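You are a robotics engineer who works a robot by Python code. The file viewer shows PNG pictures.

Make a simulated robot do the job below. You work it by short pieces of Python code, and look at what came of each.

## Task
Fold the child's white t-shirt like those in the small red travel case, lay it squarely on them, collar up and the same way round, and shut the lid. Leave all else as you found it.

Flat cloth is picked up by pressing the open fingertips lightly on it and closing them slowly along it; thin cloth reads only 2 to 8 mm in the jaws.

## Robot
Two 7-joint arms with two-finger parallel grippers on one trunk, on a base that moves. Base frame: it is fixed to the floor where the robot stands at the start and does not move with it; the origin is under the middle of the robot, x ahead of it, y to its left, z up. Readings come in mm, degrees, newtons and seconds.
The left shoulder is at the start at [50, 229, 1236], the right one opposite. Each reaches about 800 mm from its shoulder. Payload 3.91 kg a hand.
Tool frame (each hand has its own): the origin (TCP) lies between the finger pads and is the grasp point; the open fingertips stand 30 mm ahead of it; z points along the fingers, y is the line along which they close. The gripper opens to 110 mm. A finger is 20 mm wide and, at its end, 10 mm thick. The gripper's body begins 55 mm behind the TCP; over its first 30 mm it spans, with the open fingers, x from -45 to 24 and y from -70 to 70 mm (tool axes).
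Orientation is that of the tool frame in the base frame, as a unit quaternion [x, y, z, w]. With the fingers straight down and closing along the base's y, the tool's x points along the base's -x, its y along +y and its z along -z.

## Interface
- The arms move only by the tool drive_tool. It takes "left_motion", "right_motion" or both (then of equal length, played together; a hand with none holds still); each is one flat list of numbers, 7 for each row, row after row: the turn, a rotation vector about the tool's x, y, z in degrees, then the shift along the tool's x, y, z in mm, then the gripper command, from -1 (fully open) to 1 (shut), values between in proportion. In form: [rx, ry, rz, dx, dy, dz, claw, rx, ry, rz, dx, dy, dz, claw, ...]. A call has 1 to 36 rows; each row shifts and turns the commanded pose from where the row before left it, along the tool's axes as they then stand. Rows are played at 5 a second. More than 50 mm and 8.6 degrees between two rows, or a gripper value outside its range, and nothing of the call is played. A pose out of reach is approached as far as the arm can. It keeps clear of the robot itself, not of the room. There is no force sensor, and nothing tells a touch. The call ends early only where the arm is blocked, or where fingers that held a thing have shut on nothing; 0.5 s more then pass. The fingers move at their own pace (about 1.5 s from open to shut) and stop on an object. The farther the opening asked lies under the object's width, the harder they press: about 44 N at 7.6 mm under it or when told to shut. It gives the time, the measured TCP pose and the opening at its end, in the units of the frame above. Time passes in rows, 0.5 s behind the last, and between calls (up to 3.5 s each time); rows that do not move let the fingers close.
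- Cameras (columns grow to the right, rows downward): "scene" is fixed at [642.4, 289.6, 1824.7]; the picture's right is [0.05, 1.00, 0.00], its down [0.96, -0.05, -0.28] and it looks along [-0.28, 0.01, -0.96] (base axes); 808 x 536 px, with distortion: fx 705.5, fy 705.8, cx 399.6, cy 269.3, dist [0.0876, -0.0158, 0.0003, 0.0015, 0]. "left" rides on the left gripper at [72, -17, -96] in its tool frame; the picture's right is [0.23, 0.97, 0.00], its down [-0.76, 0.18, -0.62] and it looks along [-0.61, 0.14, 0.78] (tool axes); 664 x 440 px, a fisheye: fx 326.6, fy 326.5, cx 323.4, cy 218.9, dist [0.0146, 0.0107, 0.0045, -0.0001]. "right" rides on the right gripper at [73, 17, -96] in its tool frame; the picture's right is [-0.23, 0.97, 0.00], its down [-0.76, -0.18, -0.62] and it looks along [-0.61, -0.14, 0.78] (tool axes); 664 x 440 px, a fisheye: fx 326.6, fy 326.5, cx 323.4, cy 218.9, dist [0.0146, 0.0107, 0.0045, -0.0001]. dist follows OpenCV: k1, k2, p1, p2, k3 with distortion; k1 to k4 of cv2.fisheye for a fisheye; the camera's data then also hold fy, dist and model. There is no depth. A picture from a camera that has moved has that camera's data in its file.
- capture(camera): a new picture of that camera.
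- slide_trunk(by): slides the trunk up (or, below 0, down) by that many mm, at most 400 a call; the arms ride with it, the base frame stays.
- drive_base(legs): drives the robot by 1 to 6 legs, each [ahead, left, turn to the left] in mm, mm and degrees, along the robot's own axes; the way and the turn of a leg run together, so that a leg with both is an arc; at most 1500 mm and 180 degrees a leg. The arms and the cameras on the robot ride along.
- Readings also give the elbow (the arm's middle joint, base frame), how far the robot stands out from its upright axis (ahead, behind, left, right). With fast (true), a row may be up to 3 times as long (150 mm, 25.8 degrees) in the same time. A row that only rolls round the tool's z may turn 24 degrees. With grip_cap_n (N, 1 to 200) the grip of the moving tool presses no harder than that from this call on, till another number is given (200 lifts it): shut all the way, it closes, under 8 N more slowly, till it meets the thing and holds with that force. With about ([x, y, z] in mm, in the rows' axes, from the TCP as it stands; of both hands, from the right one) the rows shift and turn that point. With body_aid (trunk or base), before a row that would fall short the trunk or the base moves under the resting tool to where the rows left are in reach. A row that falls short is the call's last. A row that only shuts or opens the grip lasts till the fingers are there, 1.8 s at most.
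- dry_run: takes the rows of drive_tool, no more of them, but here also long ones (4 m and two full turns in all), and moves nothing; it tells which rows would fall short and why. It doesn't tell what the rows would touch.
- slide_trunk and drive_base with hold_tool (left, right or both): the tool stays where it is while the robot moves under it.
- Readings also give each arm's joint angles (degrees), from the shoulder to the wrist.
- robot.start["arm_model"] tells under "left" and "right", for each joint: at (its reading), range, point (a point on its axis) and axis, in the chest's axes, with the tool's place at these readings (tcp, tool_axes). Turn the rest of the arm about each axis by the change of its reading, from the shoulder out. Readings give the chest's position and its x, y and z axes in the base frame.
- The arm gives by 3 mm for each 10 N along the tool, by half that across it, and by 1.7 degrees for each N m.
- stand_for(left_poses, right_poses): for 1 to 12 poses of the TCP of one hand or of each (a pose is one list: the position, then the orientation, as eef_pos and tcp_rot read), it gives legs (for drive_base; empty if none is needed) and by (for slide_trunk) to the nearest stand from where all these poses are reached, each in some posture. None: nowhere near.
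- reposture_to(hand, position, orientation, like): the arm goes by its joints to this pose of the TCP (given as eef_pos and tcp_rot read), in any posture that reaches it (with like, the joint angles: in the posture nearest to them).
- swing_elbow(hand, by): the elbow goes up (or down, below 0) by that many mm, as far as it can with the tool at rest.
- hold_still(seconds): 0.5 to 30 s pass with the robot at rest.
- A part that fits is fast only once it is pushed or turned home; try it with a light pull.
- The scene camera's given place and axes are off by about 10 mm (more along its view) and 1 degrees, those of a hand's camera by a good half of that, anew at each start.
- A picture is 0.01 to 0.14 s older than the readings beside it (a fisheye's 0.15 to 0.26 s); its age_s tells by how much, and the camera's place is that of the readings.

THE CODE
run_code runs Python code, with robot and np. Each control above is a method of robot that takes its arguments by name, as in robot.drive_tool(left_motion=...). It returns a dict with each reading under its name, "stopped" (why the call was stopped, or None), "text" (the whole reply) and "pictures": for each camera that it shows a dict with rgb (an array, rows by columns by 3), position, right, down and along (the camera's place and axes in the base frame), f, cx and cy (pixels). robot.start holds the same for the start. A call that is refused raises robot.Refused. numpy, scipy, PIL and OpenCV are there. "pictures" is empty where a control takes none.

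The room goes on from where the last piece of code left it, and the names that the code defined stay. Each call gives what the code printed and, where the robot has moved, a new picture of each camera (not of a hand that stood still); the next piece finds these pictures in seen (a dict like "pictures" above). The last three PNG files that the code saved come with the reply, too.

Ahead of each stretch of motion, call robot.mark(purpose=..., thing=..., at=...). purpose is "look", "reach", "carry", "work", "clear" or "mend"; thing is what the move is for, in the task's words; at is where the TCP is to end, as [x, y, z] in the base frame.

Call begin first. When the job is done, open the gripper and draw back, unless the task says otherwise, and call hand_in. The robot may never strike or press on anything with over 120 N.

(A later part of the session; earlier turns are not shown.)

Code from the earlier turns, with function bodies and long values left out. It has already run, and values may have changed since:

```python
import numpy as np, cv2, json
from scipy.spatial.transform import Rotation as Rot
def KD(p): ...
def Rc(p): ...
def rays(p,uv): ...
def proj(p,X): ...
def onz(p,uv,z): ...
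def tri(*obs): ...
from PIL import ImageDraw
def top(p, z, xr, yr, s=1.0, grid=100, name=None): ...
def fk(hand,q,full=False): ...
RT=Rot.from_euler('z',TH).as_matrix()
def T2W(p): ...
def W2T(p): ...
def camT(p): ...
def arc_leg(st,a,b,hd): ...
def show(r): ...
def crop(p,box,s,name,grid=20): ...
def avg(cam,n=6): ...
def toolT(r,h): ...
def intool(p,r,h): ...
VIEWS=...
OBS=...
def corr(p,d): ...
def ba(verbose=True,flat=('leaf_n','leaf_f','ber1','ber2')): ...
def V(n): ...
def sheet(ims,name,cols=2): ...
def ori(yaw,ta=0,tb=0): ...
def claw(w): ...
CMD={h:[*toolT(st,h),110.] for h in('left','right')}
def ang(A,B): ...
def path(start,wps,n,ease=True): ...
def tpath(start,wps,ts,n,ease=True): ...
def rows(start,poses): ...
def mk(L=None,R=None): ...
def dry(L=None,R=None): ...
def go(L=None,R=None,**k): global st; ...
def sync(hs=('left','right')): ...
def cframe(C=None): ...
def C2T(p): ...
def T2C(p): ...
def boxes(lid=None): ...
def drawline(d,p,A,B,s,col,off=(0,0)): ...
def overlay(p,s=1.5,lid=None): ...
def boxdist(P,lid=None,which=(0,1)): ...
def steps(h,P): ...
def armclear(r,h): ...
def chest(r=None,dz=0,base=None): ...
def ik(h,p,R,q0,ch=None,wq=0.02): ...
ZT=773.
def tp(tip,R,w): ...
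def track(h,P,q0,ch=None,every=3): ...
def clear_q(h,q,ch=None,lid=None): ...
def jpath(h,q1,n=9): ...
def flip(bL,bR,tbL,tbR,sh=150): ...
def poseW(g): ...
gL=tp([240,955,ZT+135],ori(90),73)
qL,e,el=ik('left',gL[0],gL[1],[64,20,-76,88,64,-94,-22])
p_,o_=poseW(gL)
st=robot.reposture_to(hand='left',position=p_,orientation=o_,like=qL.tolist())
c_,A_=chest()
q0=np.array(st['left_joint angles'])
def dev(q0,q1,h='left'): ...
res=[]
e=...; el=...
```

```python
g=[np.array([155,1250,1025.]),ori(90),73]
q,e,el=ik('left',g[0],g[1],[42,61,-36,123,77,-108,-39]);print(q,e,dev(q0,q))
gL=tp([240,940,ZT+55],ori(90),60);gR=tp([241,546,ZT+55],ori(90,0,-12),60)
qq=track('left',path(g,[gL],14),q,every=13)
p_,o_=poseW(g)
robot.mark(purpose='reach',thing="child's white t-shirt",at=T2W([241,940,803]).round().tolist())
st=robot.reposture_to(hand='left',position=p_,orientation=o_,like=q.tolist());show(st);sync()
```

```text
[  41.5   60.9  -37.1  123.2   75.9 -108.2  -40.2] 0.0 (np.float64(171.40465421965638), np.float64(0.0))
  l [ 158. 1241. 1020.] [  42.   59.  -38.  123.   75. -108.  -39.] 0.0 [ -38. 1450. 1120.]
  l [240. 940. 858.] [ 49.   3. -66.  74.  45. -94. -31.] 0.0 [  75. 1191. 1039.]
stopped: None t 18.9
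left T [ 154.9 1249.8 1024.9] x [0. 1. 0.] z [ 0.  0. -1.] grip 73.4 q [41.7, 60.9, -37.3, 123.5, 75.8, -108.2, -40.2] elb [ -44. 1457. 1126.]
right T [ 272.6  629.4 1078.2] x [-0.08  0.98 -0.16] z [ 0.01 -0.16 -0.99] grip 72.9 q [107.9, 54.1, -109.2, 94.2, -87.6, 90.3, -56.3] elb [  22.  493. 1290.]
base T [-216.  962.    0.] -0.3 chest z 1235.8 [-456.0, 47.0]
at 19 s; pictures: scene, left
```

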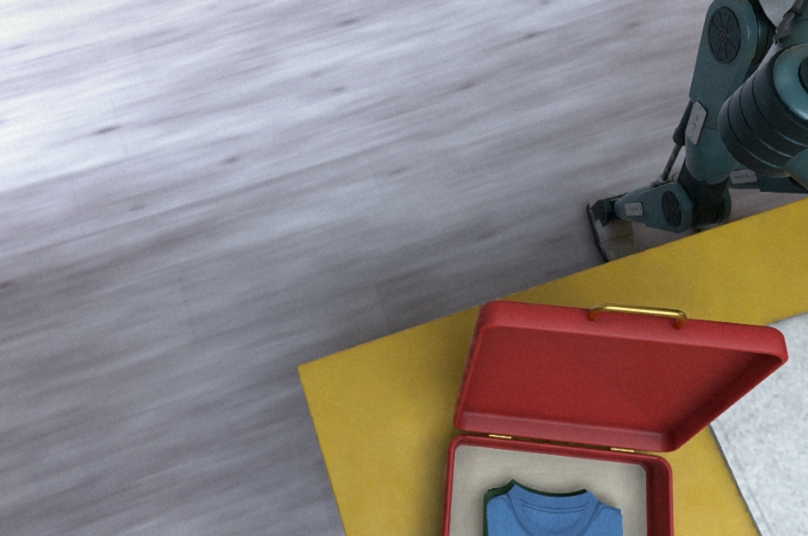

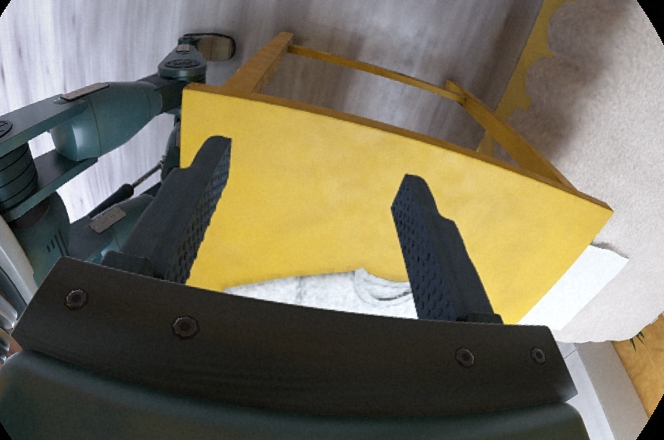

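```python
Lp=path(CMD['left'],[tp([232,985,ZT+115],ori(90),60),gL],16)
Rp=path(CMD['right'],[tp([255,590,900],ori(90,0,-12),60),gR],16)
print(steps('left',Lp),steps('right',Rp))
go(Lp,Rp);print(armclear(st,'right'))
P3={h:avg(h,4) for h in('left','right')}
```

```text
(np.float64(0.0), np.float64(36.5)) (np.float64(0.8), np.float64(23.4))
left err [ 0.5 -0.2  0.1] 0.4
right err [ 0.5 -0.3 -0. ] 0.4
stopped: None t 22.5
left T [240.5 939.8 858.1] x [ 0.  1. -0.] z [-0.01 -0.   -1.  ] grip 59.8 q [57.1, 6.0, -77.9, 73.5, 56.7, -87.9, -25.2] elb [  98. 1204. 1070.]
right T [241.5 552.  857.3] x [-0.01  0.98 -0.21] z [-0.   -0.21 -0.98] grip 61.0 q [84.9, 56.8, -119.1, 86.2, -102.5, 63.2, -54.2] elb [  16.  484. 1209.]
base T [-216.  962.    0.] -0.3 chest z 1235.3 [-456.0, 47.0]
[161.0, 74.0, 97.0]
at 22 s; pictures: scene, right, left
```

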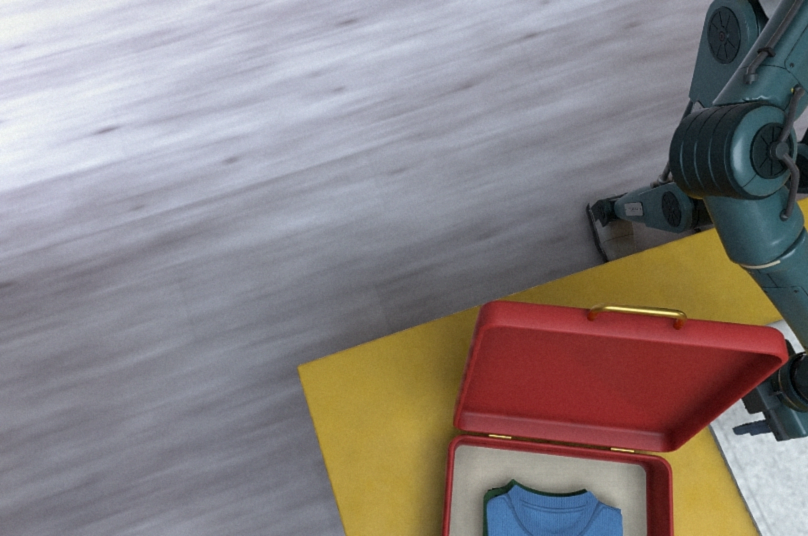

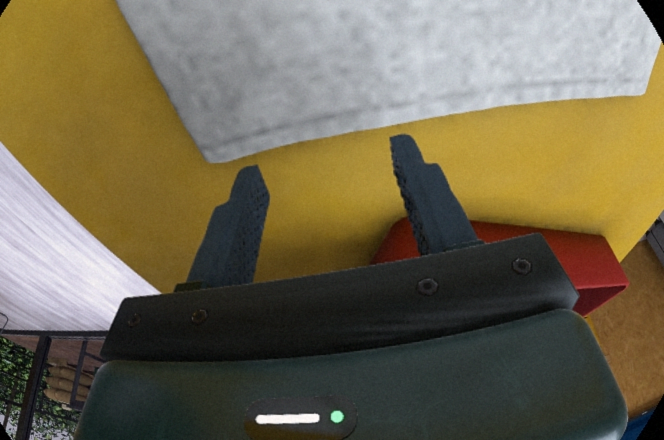

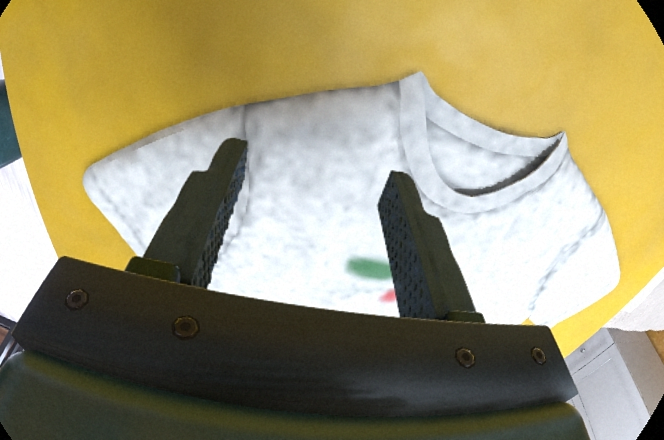

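```python
VIEWS['L3']=('left',P3['left']);VIEWS['R3']=('right',P3['right'])
OBS['col_n']['L3']=(420,70);OBS['col_f']['L3']=(565,131);OBS['sh_n']['L3']=(246,105);OBS['slv_o']['L3']=(83,177)
OBS['hem_n']['R3']=(210,162);OBS['hem_f']={'R3':(644,94),'R2':(488.5,77.8)}
DC,EC,PT=ba()
def marks(I,pts,xr,yr,s,col=(255,0,0)):
    d=ImageDraw.Draw(I)
    for a,b in pts:
        u,v=(yr[1]-b)*s,(xr[1]-a)*s;d.ellipse([u-3,v-3,u+3,v+3],outline=col)
    return I
sheet([top(V('L3'),779,(50,520),(780,1030),2.4,50),top(V('R3'),779,(50,520),(450,700),2.4,50)],'a.png')
```

```text
cost 22.637919382453994 fg [-0.46  0.61 -0.03]
scene [ 0.17 -0.17 -0.3   0.52  1.08 -2.01]
left [-0.33  0.18 -0.15  3.61 -0.37  8.39]
right [ 1.   -0.13 -0.19 -1.71  1.44 -6.89]
L0 [-0.14 -0.04  0.19 -0.24 -1.33 -0.49]
R0 [ 0.09 -0.08 -0.12  0.5   0.76  0.1 ]
L1 [-0.06  0.01 -0.16 -0.93 -0.91  0.74]
R1 [ 0.19  0.1  -0.23  0.49  1.29 -2.67]
L2 [-0.07  0.09  0.22 -0.62 -0.98  0.6 ]
R2 [-0.08 -0.08 -0.07  0.69 -0.89 -0.63]
L3 [ 0.08  0.11 -0.05 -0.72  1.62  0.19]
R3 [-0.07 -0.06 -0.    0.74 -1.38 -0.11]
slv_o [ 75.9 872.9 777.6] [1.6 1.7 2.7]
slv_i [132.5 778.9 781.4] [1.7 2.  2.8]
pit [167.5 794.  778.3] [1.6 1.9 2.8]
sh_n [196.7 943.  776.9] [1.5 1.6 3. ]
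col_n [284.5 984.  775.3] [1.7 1.6 3.4]
col_f [394.7 982.4 777.2] [2.6 1.7 3.5]
leaf_n [302.5 841.1 783.8] [1.8 1.9 3. ]
leaf_f [363.1 805.5 784. ] [2.1 2.  3. ]
ber1 [327.1 812.6 784. ] [1.9 1.9 3. ]
ber2 [344.6 838.7 783.9] [2.  1.9 3. ]
sh_f [484.6 938.4 775.4] [3.1 2.  3.8]
hem_n [164.8 532.  782.6] [1.8 2.4 3.3]
tcorner [  2.8   1.6 772.7] [2.8 2.7 5.8]
bluecol_r [256.  240.5 811.3] [2.2 2.9 3.6]
slv_f [590.9 869.4 789.8] [6.1 3.1 5.5]
bluecol_l [295.  331.6 811.5] [2.3 3.4 3.8]
hem_f [498.  525.  772.6] [4.7 3.7 5.5]
at 22 s; pictures: a.png
```

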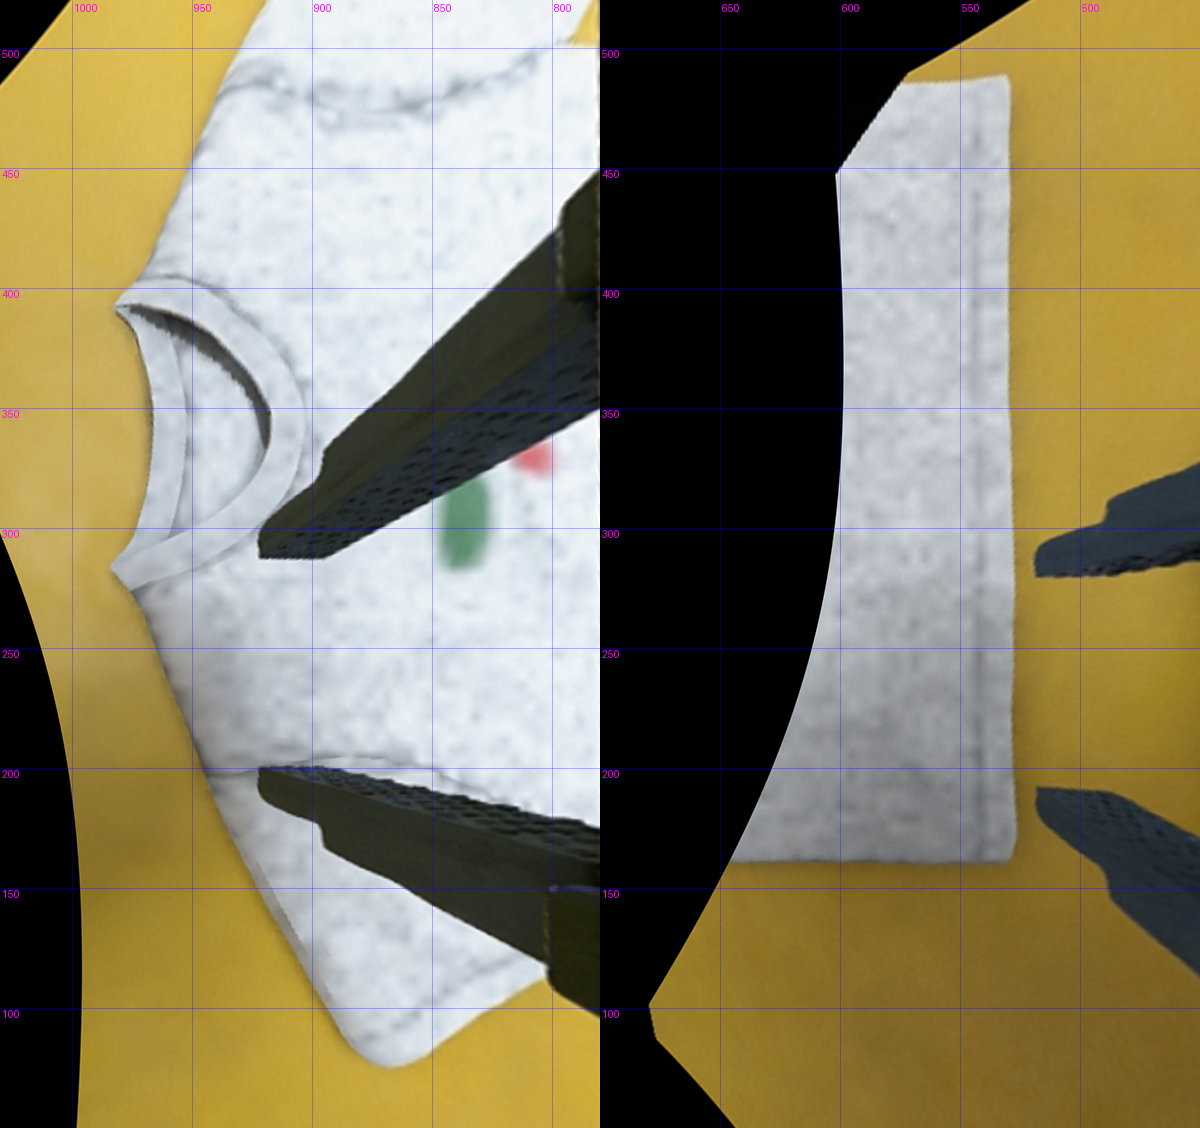

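```python
pL=np.array([244,940.]);pR=np.array([234,545.]);RL=ori(90);RR=ori(90,0,-12)
Lp=path(CMD['left'],[tp([*pL,792],RL,60),tp([*pL,773],RL,60)],7)
Rp=path(CMD['right'],[tp([*pR,794],RR,60),tp([*pR,775],RR,60)],7)
go(Lp,Rp)
```

```text
left err [ 0.7 -0.3  6.9] 0.5
right err [ 0.7 -0.2  4.7] 0.3
stopped: None t 24.5
left T [244.7 939.7 809.9] x [-0.  1. -0.] z [ 0.01 -0.   -1.  ] grip 59.6 q [53.7, 3.5, -79.6, 65.2, 53.6, -81.2, -28.8] elb [  88. 1190. 1055.]
right T [234.7 551.1 809. ] x [ 0.    0.98 -0.2 ] z [-0.   -0.2  -0.98] grip 60.1 q [78.0, 53.6, -119.2, 80.5, -103.4, 57.2, -53.6] elb [  25.  495. 1185.]
base T [-216.  962.    0.] -0.3 chest z 1235.4 [-456.0, 47.0]
at 25 s; pictures: scene, right, left
```

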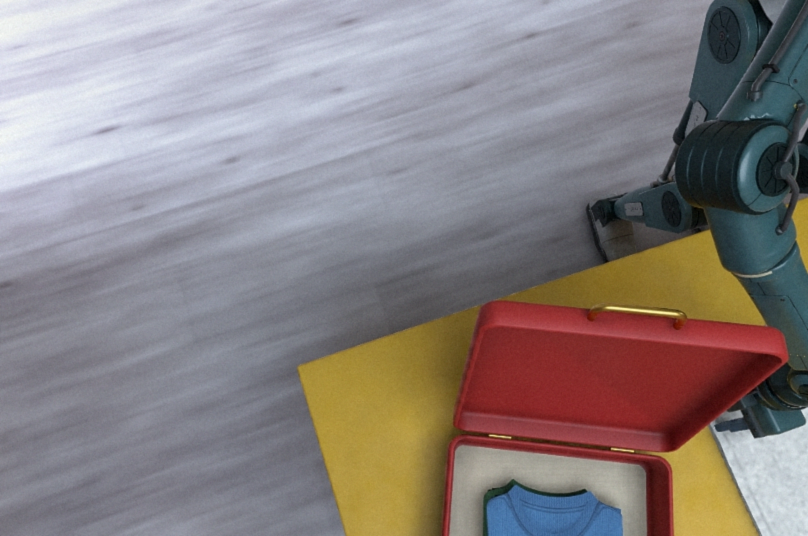

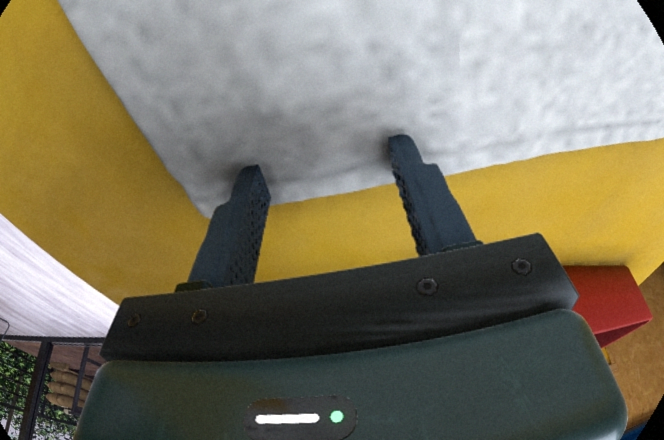

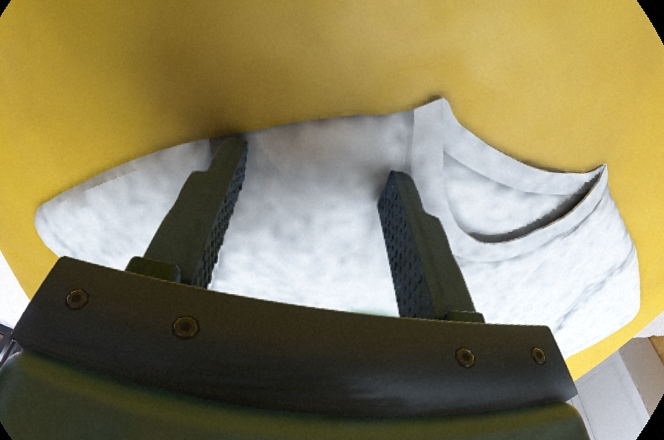

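```python
ws=[60,55,50,45,40,35,30,25,20,15,0,0,0]
Lp=[tp([*pL,777.3],RL,w) for w in ws];Rp=[tp([*pR,777.3],RR,w) for w in ws]
robot.mark(purpose='reach',thing="child's white t-shirt",at=T2W(Lp[-1][0]).round().tolist())
go(Lp,Rp)
```

```text
left err [ 1.1 -0.5  3. ] 0.4
right err [0.8 0.3 2.6] 0.3
stopped: None t 33.9
left T [245.1 939.5 810.3] x [-0.    1.   -0.01] z [ 0.   -0.01 -1.  ] grip 6.2 q [53.7, 3.6, -79.2, 65.2, 54.1, -81.4, -29.1] elb [  88. 1191. 1055.]
right T [234.8 551.6 809.2] x [ 0.    0.98 -0.21] z [-0.   -0.21 -0.98] grip 5.9 q [78.1, 53.7, -119.3, 81.1, -104.3, 57.5, -52.7] elb [  25.  494. 1185.]
base T [-216.  962.    0.] -0.3 chest z 1235.5 [-456.0, 47.0]
at 34 s; pictures: scene, right, left
```

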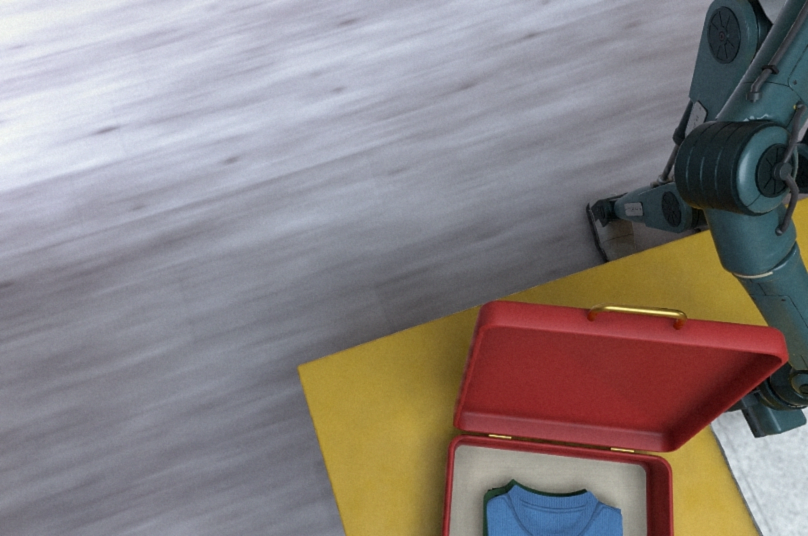

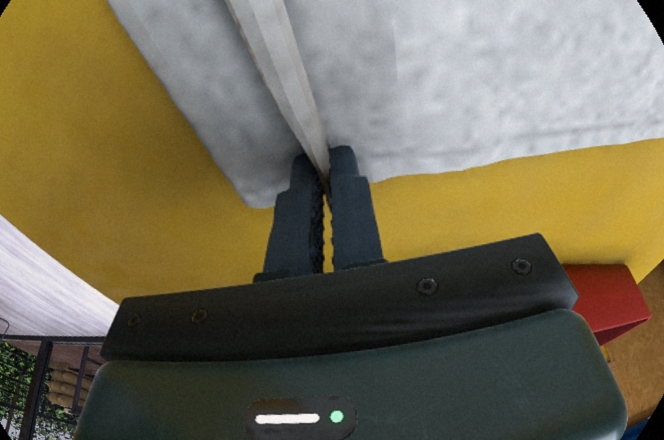

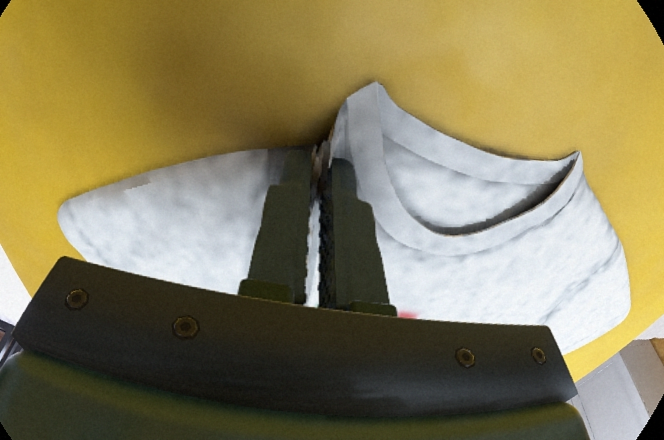

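```python
ZT=777.
def both(a,db,hh,ta,w=0,dt=0):
    return tp([a+5*max(0,1-db/150),940+db+dt,ZT+hh],ori(90,ta,0),w),tp([a-5*max(0,1-db/150),545+db,ZT+hh],ori(90,ta,-12),w)
W=[both(236,5,40,0),both(215,40,125,0)]
Lp=path(CMD['left'],[w[0] for w in W],8);Rp=path(CMD['right'],[w[1] for w in W],8)
robot.mark(purpose='work',thing="child's white t-shirt",at=T2W([395,1090,815]).round().tolist())
go(Lp,Rp);print(armclear(st,'right'))
```

```text
left err [ 0.6 -0.4  0.3] 0.3
right err [ 0.5 -0.5  0.2] 0.3
stopped: None t 36.0
left T [219.2 979.6 932.3] x [-0.  1. -0.] z [-0. -0. -1.] grip 5.9 q [60.9, 15.6, -74.2, 91.8, 62.3, -97.2, -19.1] elb [ 104. 1256. 1094.]
right T [211.9 590.8 931.5] x [ 0.    0.98 -0.21] z [-0.   -0.21 -0.98] grip 3.9 q [95.2, 62.4, -118.9, 103.4, -102.9, 74.0, -45.6] elb [  -8.  466. 1241.]
base T [-216.  962.    0.] -0.3 chest z 1236.7 [-456.0, 47.0]
[189.0, 100.0, 129.0]
at 36 s; pictures: scene, right, left
```

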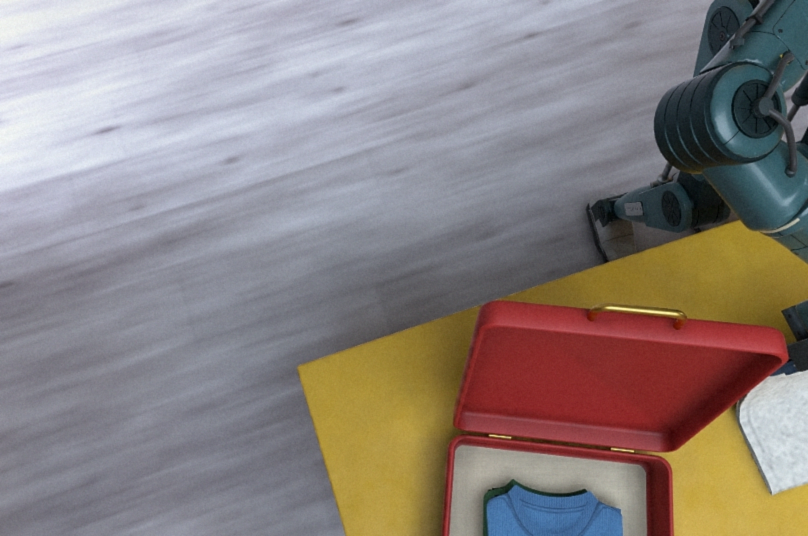

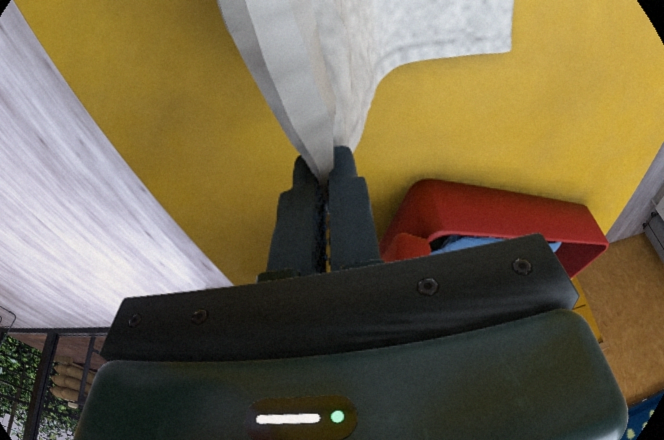

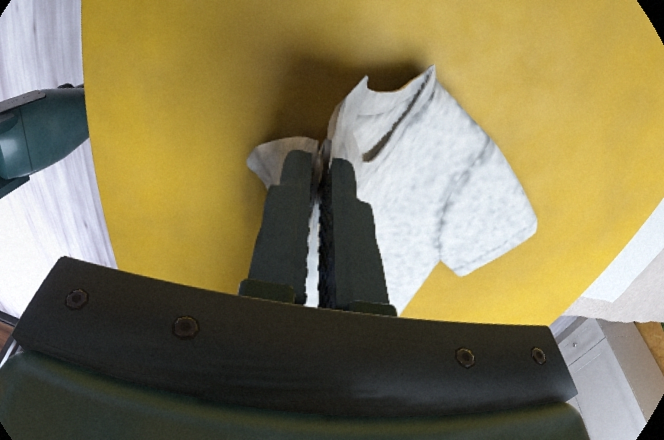

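```python
s4=avg('scene');r4=avg('right');l4=avg('left')
crop(s4,(700,320,808,520),6,'a.png',20);crop(r4,(180,0,540,230),4,'b.png',20);crop(l4,(220,40,560,320),4,'c.png',20)
```

```text
at 36 s; pictures: a.png, b.png, c.png
```

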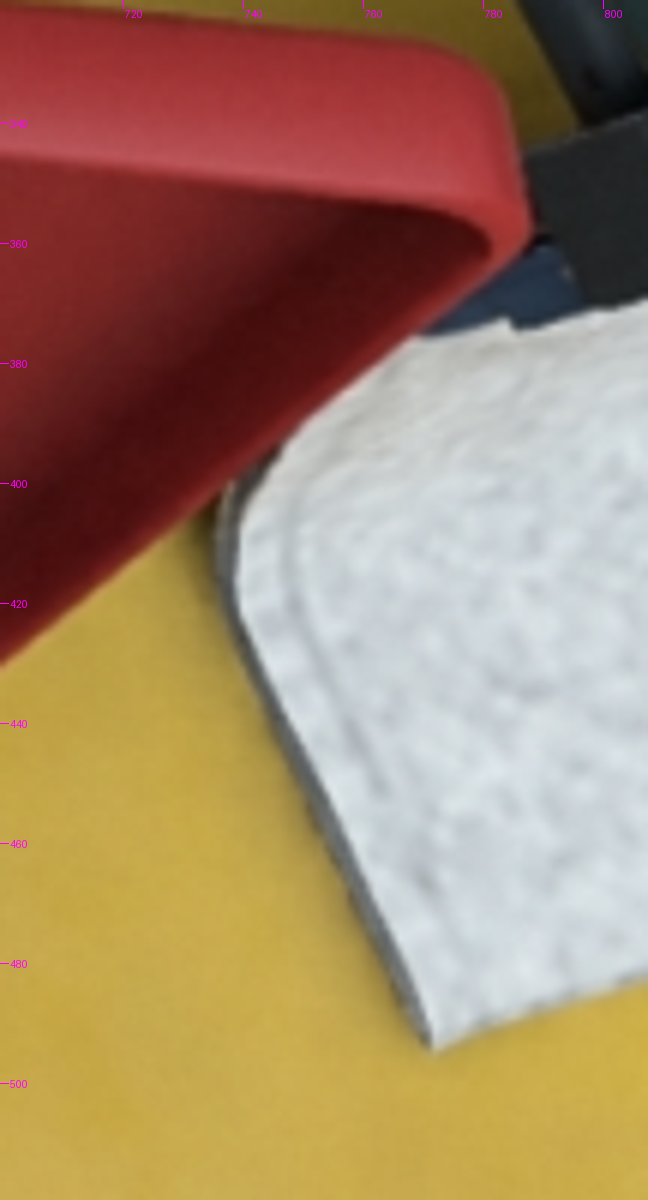

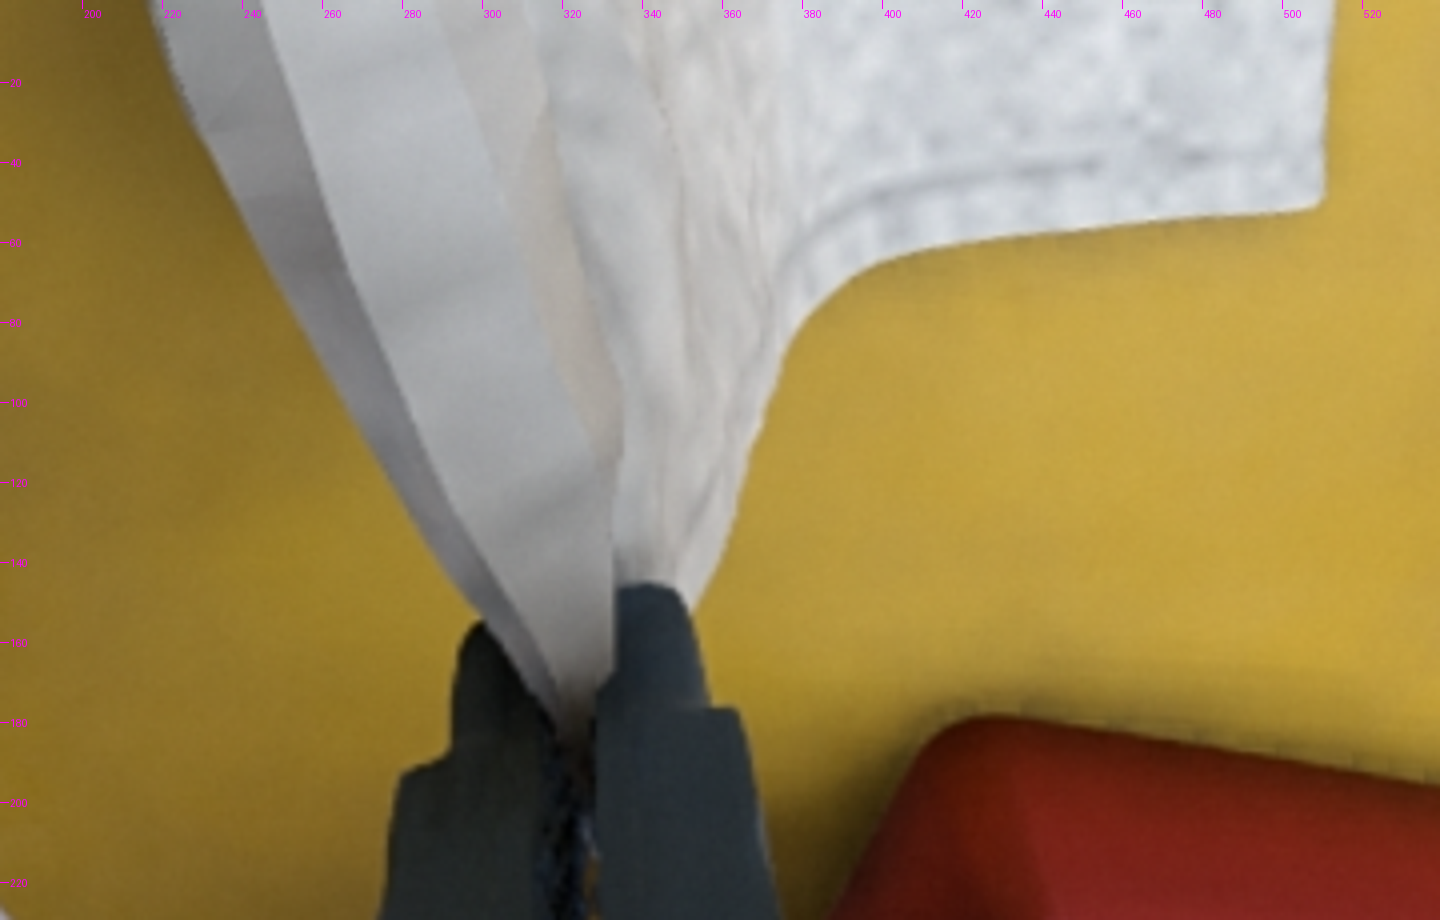

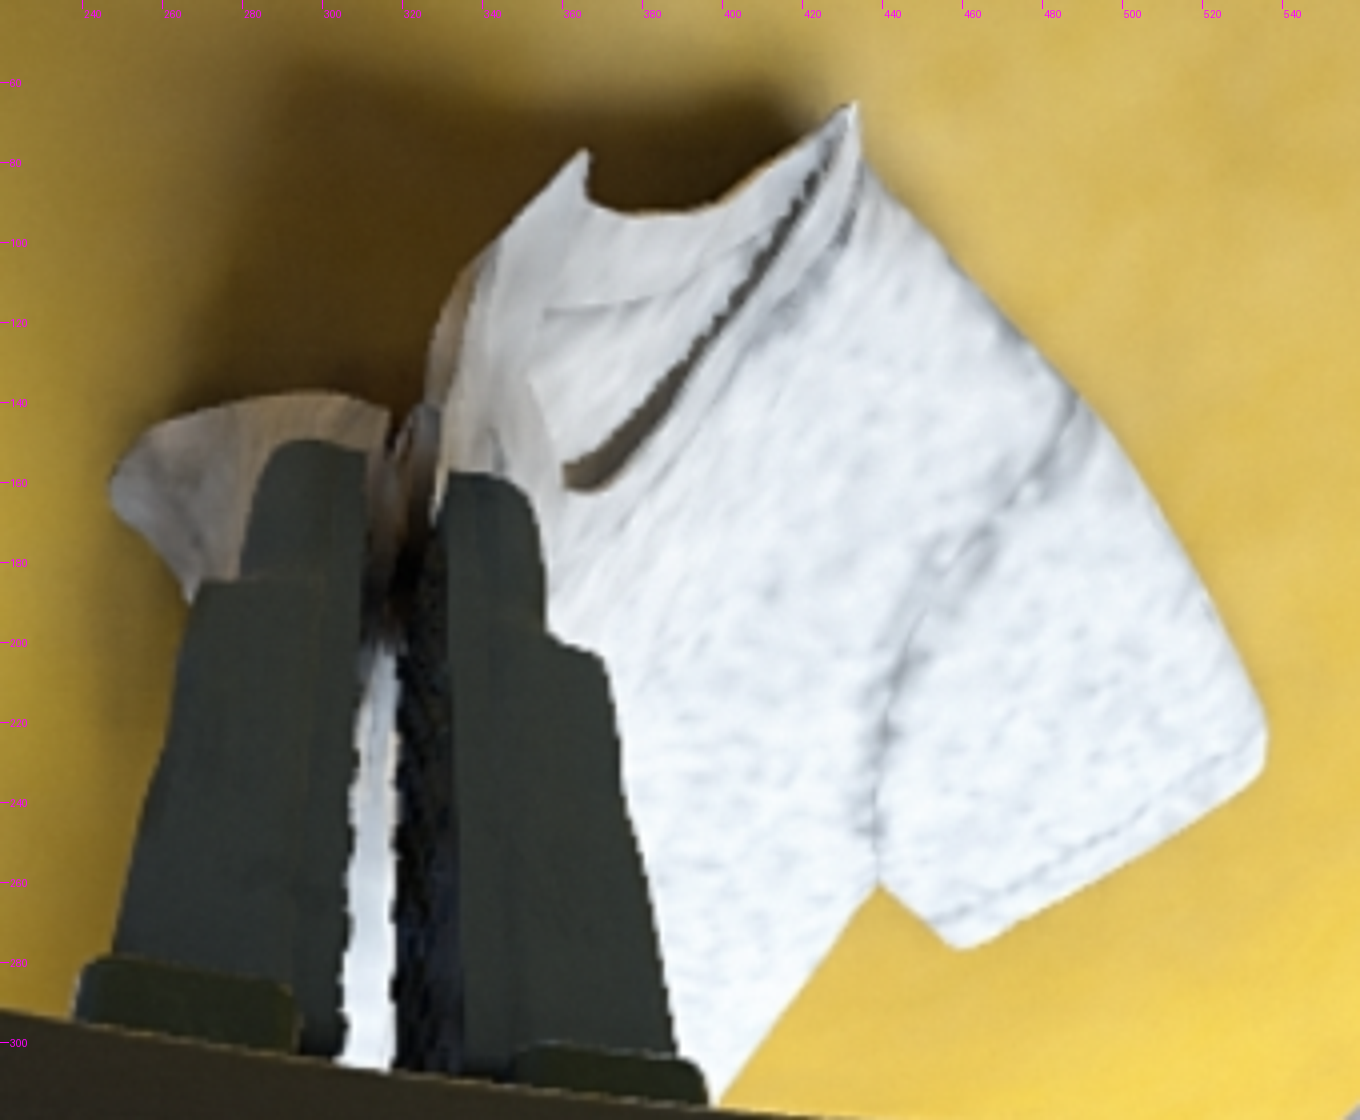

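```python
def sim(h,P,ch=None,q=None,every=4,lid=None):
    q=np.array(st[h+'_joint angles']) if q is None else q;mn=1e9;bad=0
    for i,(p,R,w) in enumerate(P):
        q,e,el=ik(h,p,R,q,ch);c=clear_q(h,q,ch,lid);mn=min(mn,min(c));bad=max(bad,e)
        if i%every==every-1 or i==len(P)-1:print(' ',h[0],np.round(p),q.round(),e,el,c)
    print(h,'min clear',mn,'max err',bad);return q
W1=[both(130,115,265,0),both(25,150,350,0)]
W2=[both(95,150,318,0),both(250,150,155,0),both(375,150,16,0)]
for dz in(-70,):
  ch=chest(dz=dz)
  for k,h in enumerate(('left','right')):
    q,_,_=ik(h,*CMD[h][:2],st[h+'_joint angles'],ch)
    P=path(CMD[h],[w[k] for w in W1],12);P+=path(P[-1],[w[k] for w in W2],20)
    sim(h,P,ch,q)
```

```text
l [ 186. 1018.  999.] [  70.   22.  -64.  108.   77. -113.  -10.] 0.0 [ 117. 1288. 1075.] [781.0, 537.0, 535.0]
  l [  91. 1072. 1111.] [  90.   33.  -61.  126.  108. -113.    7.] 0.0 [ 105. 1346. 1178.] [786.0, 615.0, 595.0]
  l [  25. 1090. 1157.] [ 100.   35.  -55.  133.  126. -112.   18.] 0.0 [  93. 1356. 1224.] [786.0, 657.0, 625.0]
  l [  75. 1090. 1136.] [  95.   37.  -60.  128.  116. -113.    8.] 0.0 [  93. 1363. 1201.] [786.0, 641.0, 615.0]
  l [ 162. 1090. 1066.] [  86.   38.  -68.  117.   96. -109.  -10.] 0.0 [  93. 1366. 1158.] [786.0, 617.0, 607.0]
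  l [ 263. 1090.  948.] [ 77.  33. -78.  95.  80. -96. -29.] 0.0 [ 101. 1342. 1110.] [786.0, 613.0, 613.0]
  l [ 340. 1090.  863.] [ 72.  22. -82.  68.  74. -86. -44.] 0.0 [ 117. 1290. 1081.] [781.0, 632.0, 632.0]
  l [ 375. 1090.  823.] [ 71.  14. -82.  50.  74. -80. -54.] 0.0 [ 125. 1248. 1069.] [761.0, 642.0, 642.0]
left min clear 504.0 max err 0
  r [181. 629. 998.] [ 111.   66. -111.  117.  -91.   94.  -41.] 0.0 [ -31.  457. 1211.] [192.0, 138.0, 162.0]
  r [  90.  683. 1110.] [ 126.   66. -101.  132.  -69.  108.  -25.] 0.0 [ -47.  459. 1251.] [223.0, 223.0, 221.0]
  r [  25.  701. 1156.] [136.  65. -94. 137. -52. 112. -15.] 0.0 [ -63.  461. 1274.] [247.0, 247.0, 265.0]
  r [  75.  701. 1136.] [130.  62. -98. 132. -62. 109. -21.] 0.0 [ -41.  468. 1269.] [230.0, 230.0, 240.0]
  r [ 162.  701. 1066.] [ 118.   56. -106.  120.  -79.  100.  -29.] 0.0 [   2.  486. 1250.] [193.0, 183.0, 227.0]
  r [263. 701. 947.] [ 102.   45. -112.   98.  -91.   85.  -38.] 0.0 [  63.  528. 1208.] [136.0, 123.0, 241.0]
  r [340. 701. 862.] [  90.   32. -113.   71.  -92.   76.  -49.] 0.0 [ 107.  585. 1158.] [124.0, 124.0, 265.0]
  r [375. 701. 822.] [  83.   24. -112.   53.  -91.   73.  -58.] 0.0 [ 122.  626. 1125.] [154.0, 154.0, 279.0]
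right min clear 103.0 max err 0
at 36 s; pictures: none, as the robot has not moved
```

```python
st=robot.slide_trunk(by=-70,hold_tool='both');show(st);sync()
Lp=path(CMD['left'],[w[0] for w in W1],13);Rp=path(CMD['right'],[w[1] for w in W1],13)
print(steps('left',Lp),steps('right',Rp));dry(Lp,Rp)
go(Lp,Rp)
```

```text
stopped: None t 38.1
left T [219.9 980.  933.3] x [-0.01  1.   -0.  ] z [-0. -0. -1.] grip 5.9 q [66.8, 15.2, -69.4, 95.1, 68.5, -104.9, -16.4] elb [ 118. 1255. 1053.]
right T [211.9 591.3 931.9] x [ 0.    0.98 -0.21] z [-0.   -0.21 -0.98] grip 3.9 q [103.1, 65.5, -115.1, 107.1, -97.8, 83.8, -48.1] elb [ -23.  459. 1190.]
base T [-216.  962.    0.] -0.3 chest z 1165.7 [-386.0, 117.0]
(np.float64(0.1), np.float64(38.1)) (np.float64(0.1), np.float64(37.5))
every row is in reach
left err [-0.5  0.2 -1.4] 0.2
right err [-0.8 -0.2 -0.3] 0.3
stopped: None t 41.6
left T [  24.5 1090.2 1155.6] x [0. 1. 0.] z [ 0.  0. -1.] grip 5.9 q [114.4, 40.9, -70.1, 133.2, 128.6, -101.6, 9.7] elb [  58. 1380. 1274.]
right T [  24.2  701.  1156. ] x [-0.    0.98 -0.21] z [-0.   -0.21 -0.98] grip 3.9 q [134.4, 65.0, -91.9, 137.3, -51.5, 113.0, -15.0] elb [ -60.  461. 1270.]
base T [-216.  962.    0.] -0.3 chest z 1166.2 [-386.0, 117.0]
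at 42 s; pictures: scene, right, left
```

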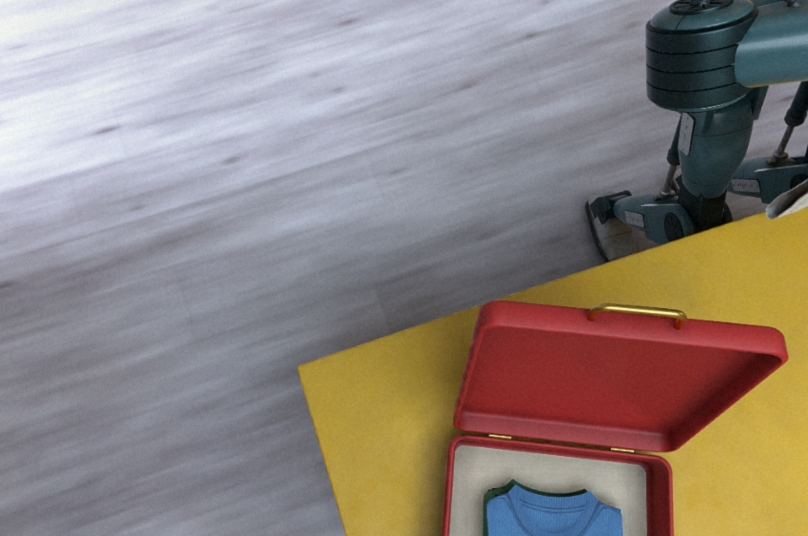

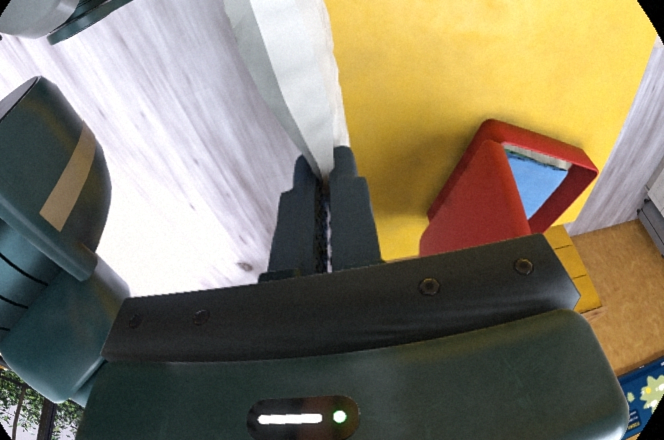

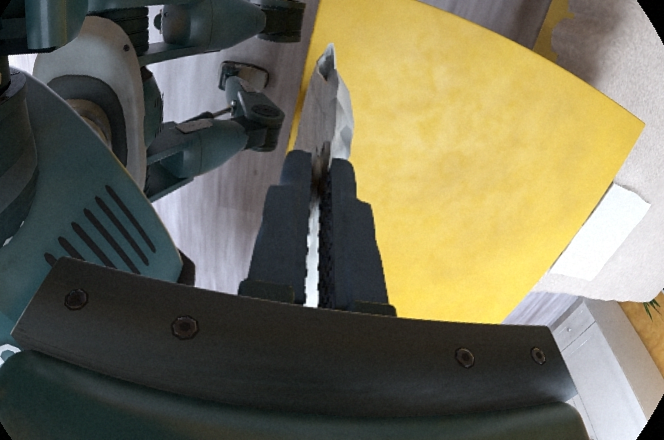

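```python
W2=[both(95,150,320,0),both(250,150,155,0),both(375,150,18,0)]
Lp=path(CMD['left'],[w[0] for w in W2],22);Rp=path(CMD['right'],[w[1] for w in W2],22)
print(steps('left',Lp),steps('right',Rp));dry(Lp,Rp)
go(Lp,Rp);print(armclear(st,'right'))
```

```text
(np.float64(0.0), np.float64(36.5)) (np.float64(0.0), np.float64(36.5))
every row is in reach
left err [-0.5 -0.4  0.2] 0.5
right err [-0.8  0.3  0.2] 0.3
stopped: None t 49.2
left T [ 374.5 1089.6  825.2] x [0.01 1.   0.  ] z [ 0.  0. -1.] grip 5.9 q [75.5, 14.8, -92.6, 50.9, 82.6, -76.2, -52.6] elb [ 131. 1251. 1088.]
right T [374.2 701.5 824.5] x [-0.    0.98 -0.21] z [ 0.   -0.21 -0.98] grip 3.9 q [82.6, 24.2, -109.7, 54.1, -93.0, 73.9, -57.3] elb [ 121.  622. 1121.]
base T [-216.  962.    0.] -0.3 chest z 1165.5 [-386.0, 117.0]
[152.0, 152.0, 280.0]
at 49 s; pictures: scene, right, left
```

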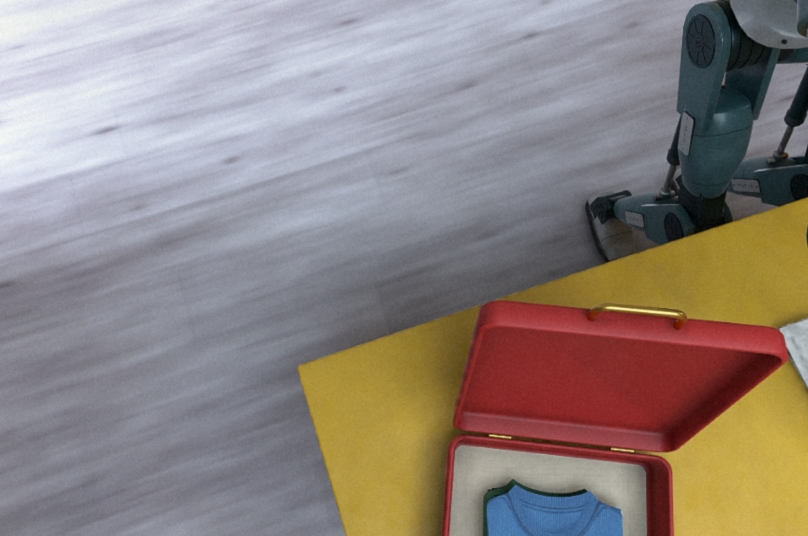

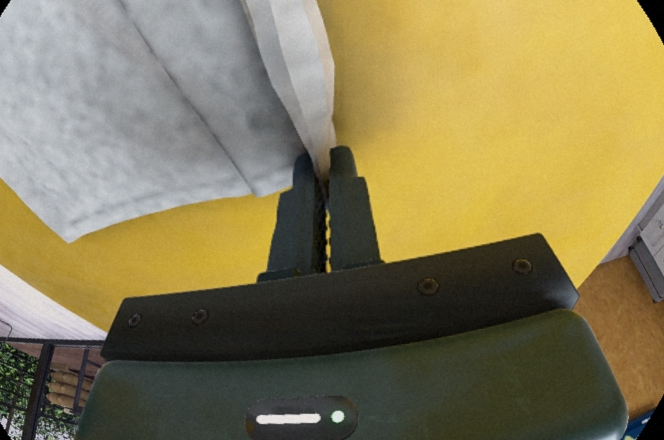

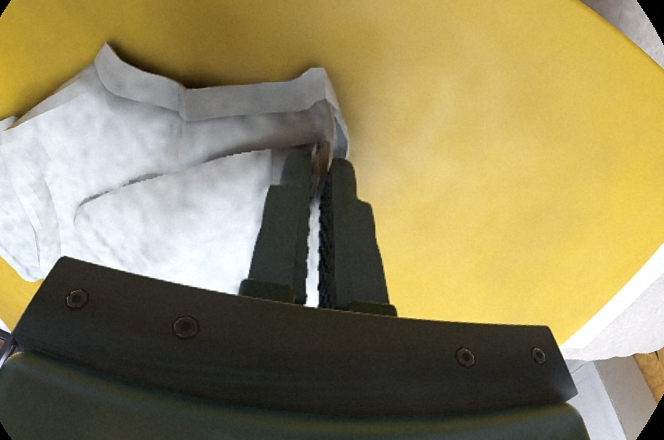

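```python
rel=[both(382,150,18,1,18),both(391,150,18,3,34),both(400,150,20,5,50),both(408,150,23,7,62),both(412,150,35,8,64),both(410,150,60,8,64)]
Lp=[w[0] for w in rel];Rp=[w[1] for w in rel]
Lp+=path(Lp[-1],[tp([340,1085,ZT+150],ori(90,4,0),64),tp([190,1060,ZT+240],ori(90),64)],10)
Rp+=path(Rp[-1],[tp([350,715,ZT+150],ori(90,4,-8),64),tp([200,760,ZT+240],ori(90),64)],10)
print(steps('left',Lp),steps('right',Rp));dry(Lp,Rp)
robot.mark(purpose='clear',thing="child's white t-shirt",at=T2W(Lp[-1][0]).round().tolist())
go(Lp,Rp)
def C(h,n=4): return corr(avg(h,n),DC[h])
cl,cr=C('left'),C('right')
sheet([top(cl,786,(-20,480),(620,1200),1.4,50),top(cr,786,(-20,480),(500,1080),1.4,50)],'a.png')
```

```text
(np.float64(2.0), np.float64(44.2)) (np.float64(2.3), np.float64(44.0))
every row is in reach
left err [-0.7  0.3  0.1] 0.5
right err [-1.   0.1 -0.1] 0.2
stopped: None t 53.1
left T [ 189.3 1060.3 1047.1] x [0. 1. 0.] z [ 0.01  0.   -1.  ] grip 63.6 q [97.3, 33.6, -85.2, 109.9, 98.3, -96.3, -12.8] elb [ 103. 1346. 1202.]
right T [ 199.   760.1 1046.9] x [-0.  1. -0.] z [ 0. -0. -1.] grip 63.7 q [110.3, 50.1, -101.4, 112.4, -76.6, 89.3, -29.3] elb [  36.  508. 1237.]
base T [-216.  962.    0.] -0.3 chest z 1166.0 [-386.0, 117.0]
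at 53 s; pictures: scene, right, left, a.png
```

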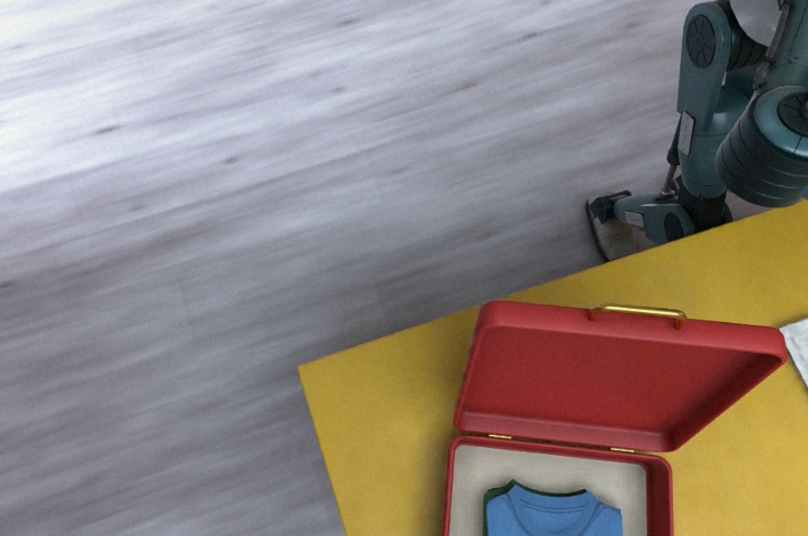

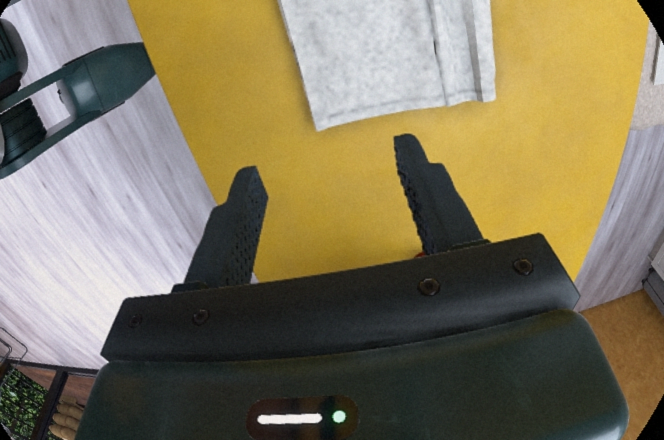

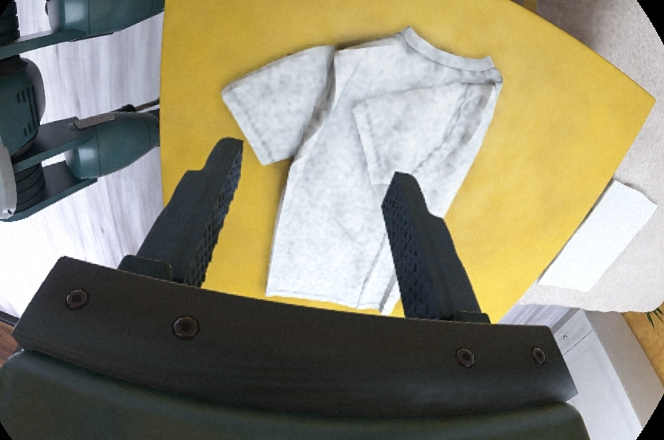

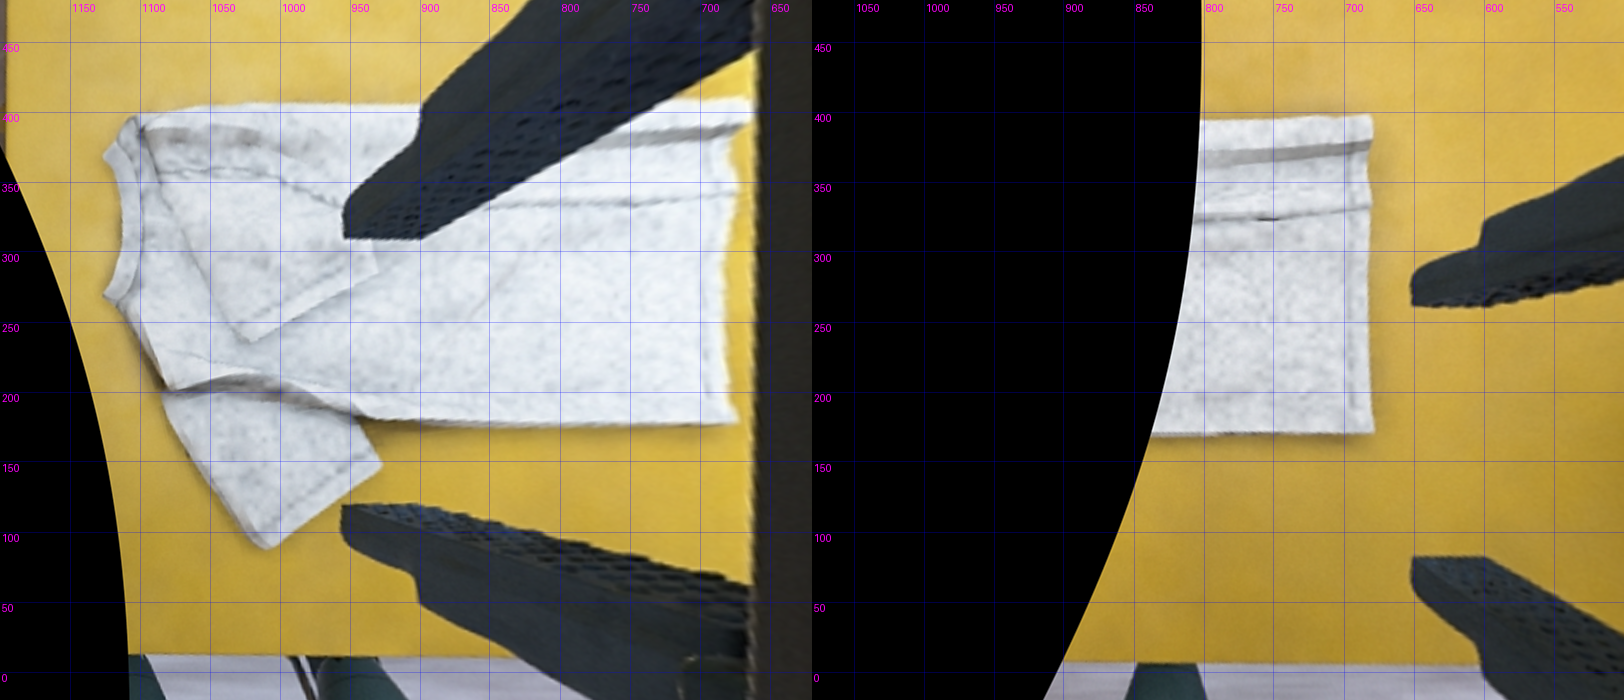

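```python
cl,cr=C('left',8),C('right',8)
def crop2(p,box,s,name=None,lo=120,hi=255,grid=20):
    q=dict(p);q['rgb']=np.clip((p['rgb'].astype(float)-lo)*255/(hi-lo),0,255).astype(np.uint8)
    return crop(q,box,s,name or 'tmp.jpg',grid)
crop2(cl,(200,10,530,330),3.6,'a.png',100);crop2(cr,(270,0,520,150),6,'b.png',100)
```

```text
at 53 s; pictures: a.png, b.png
```

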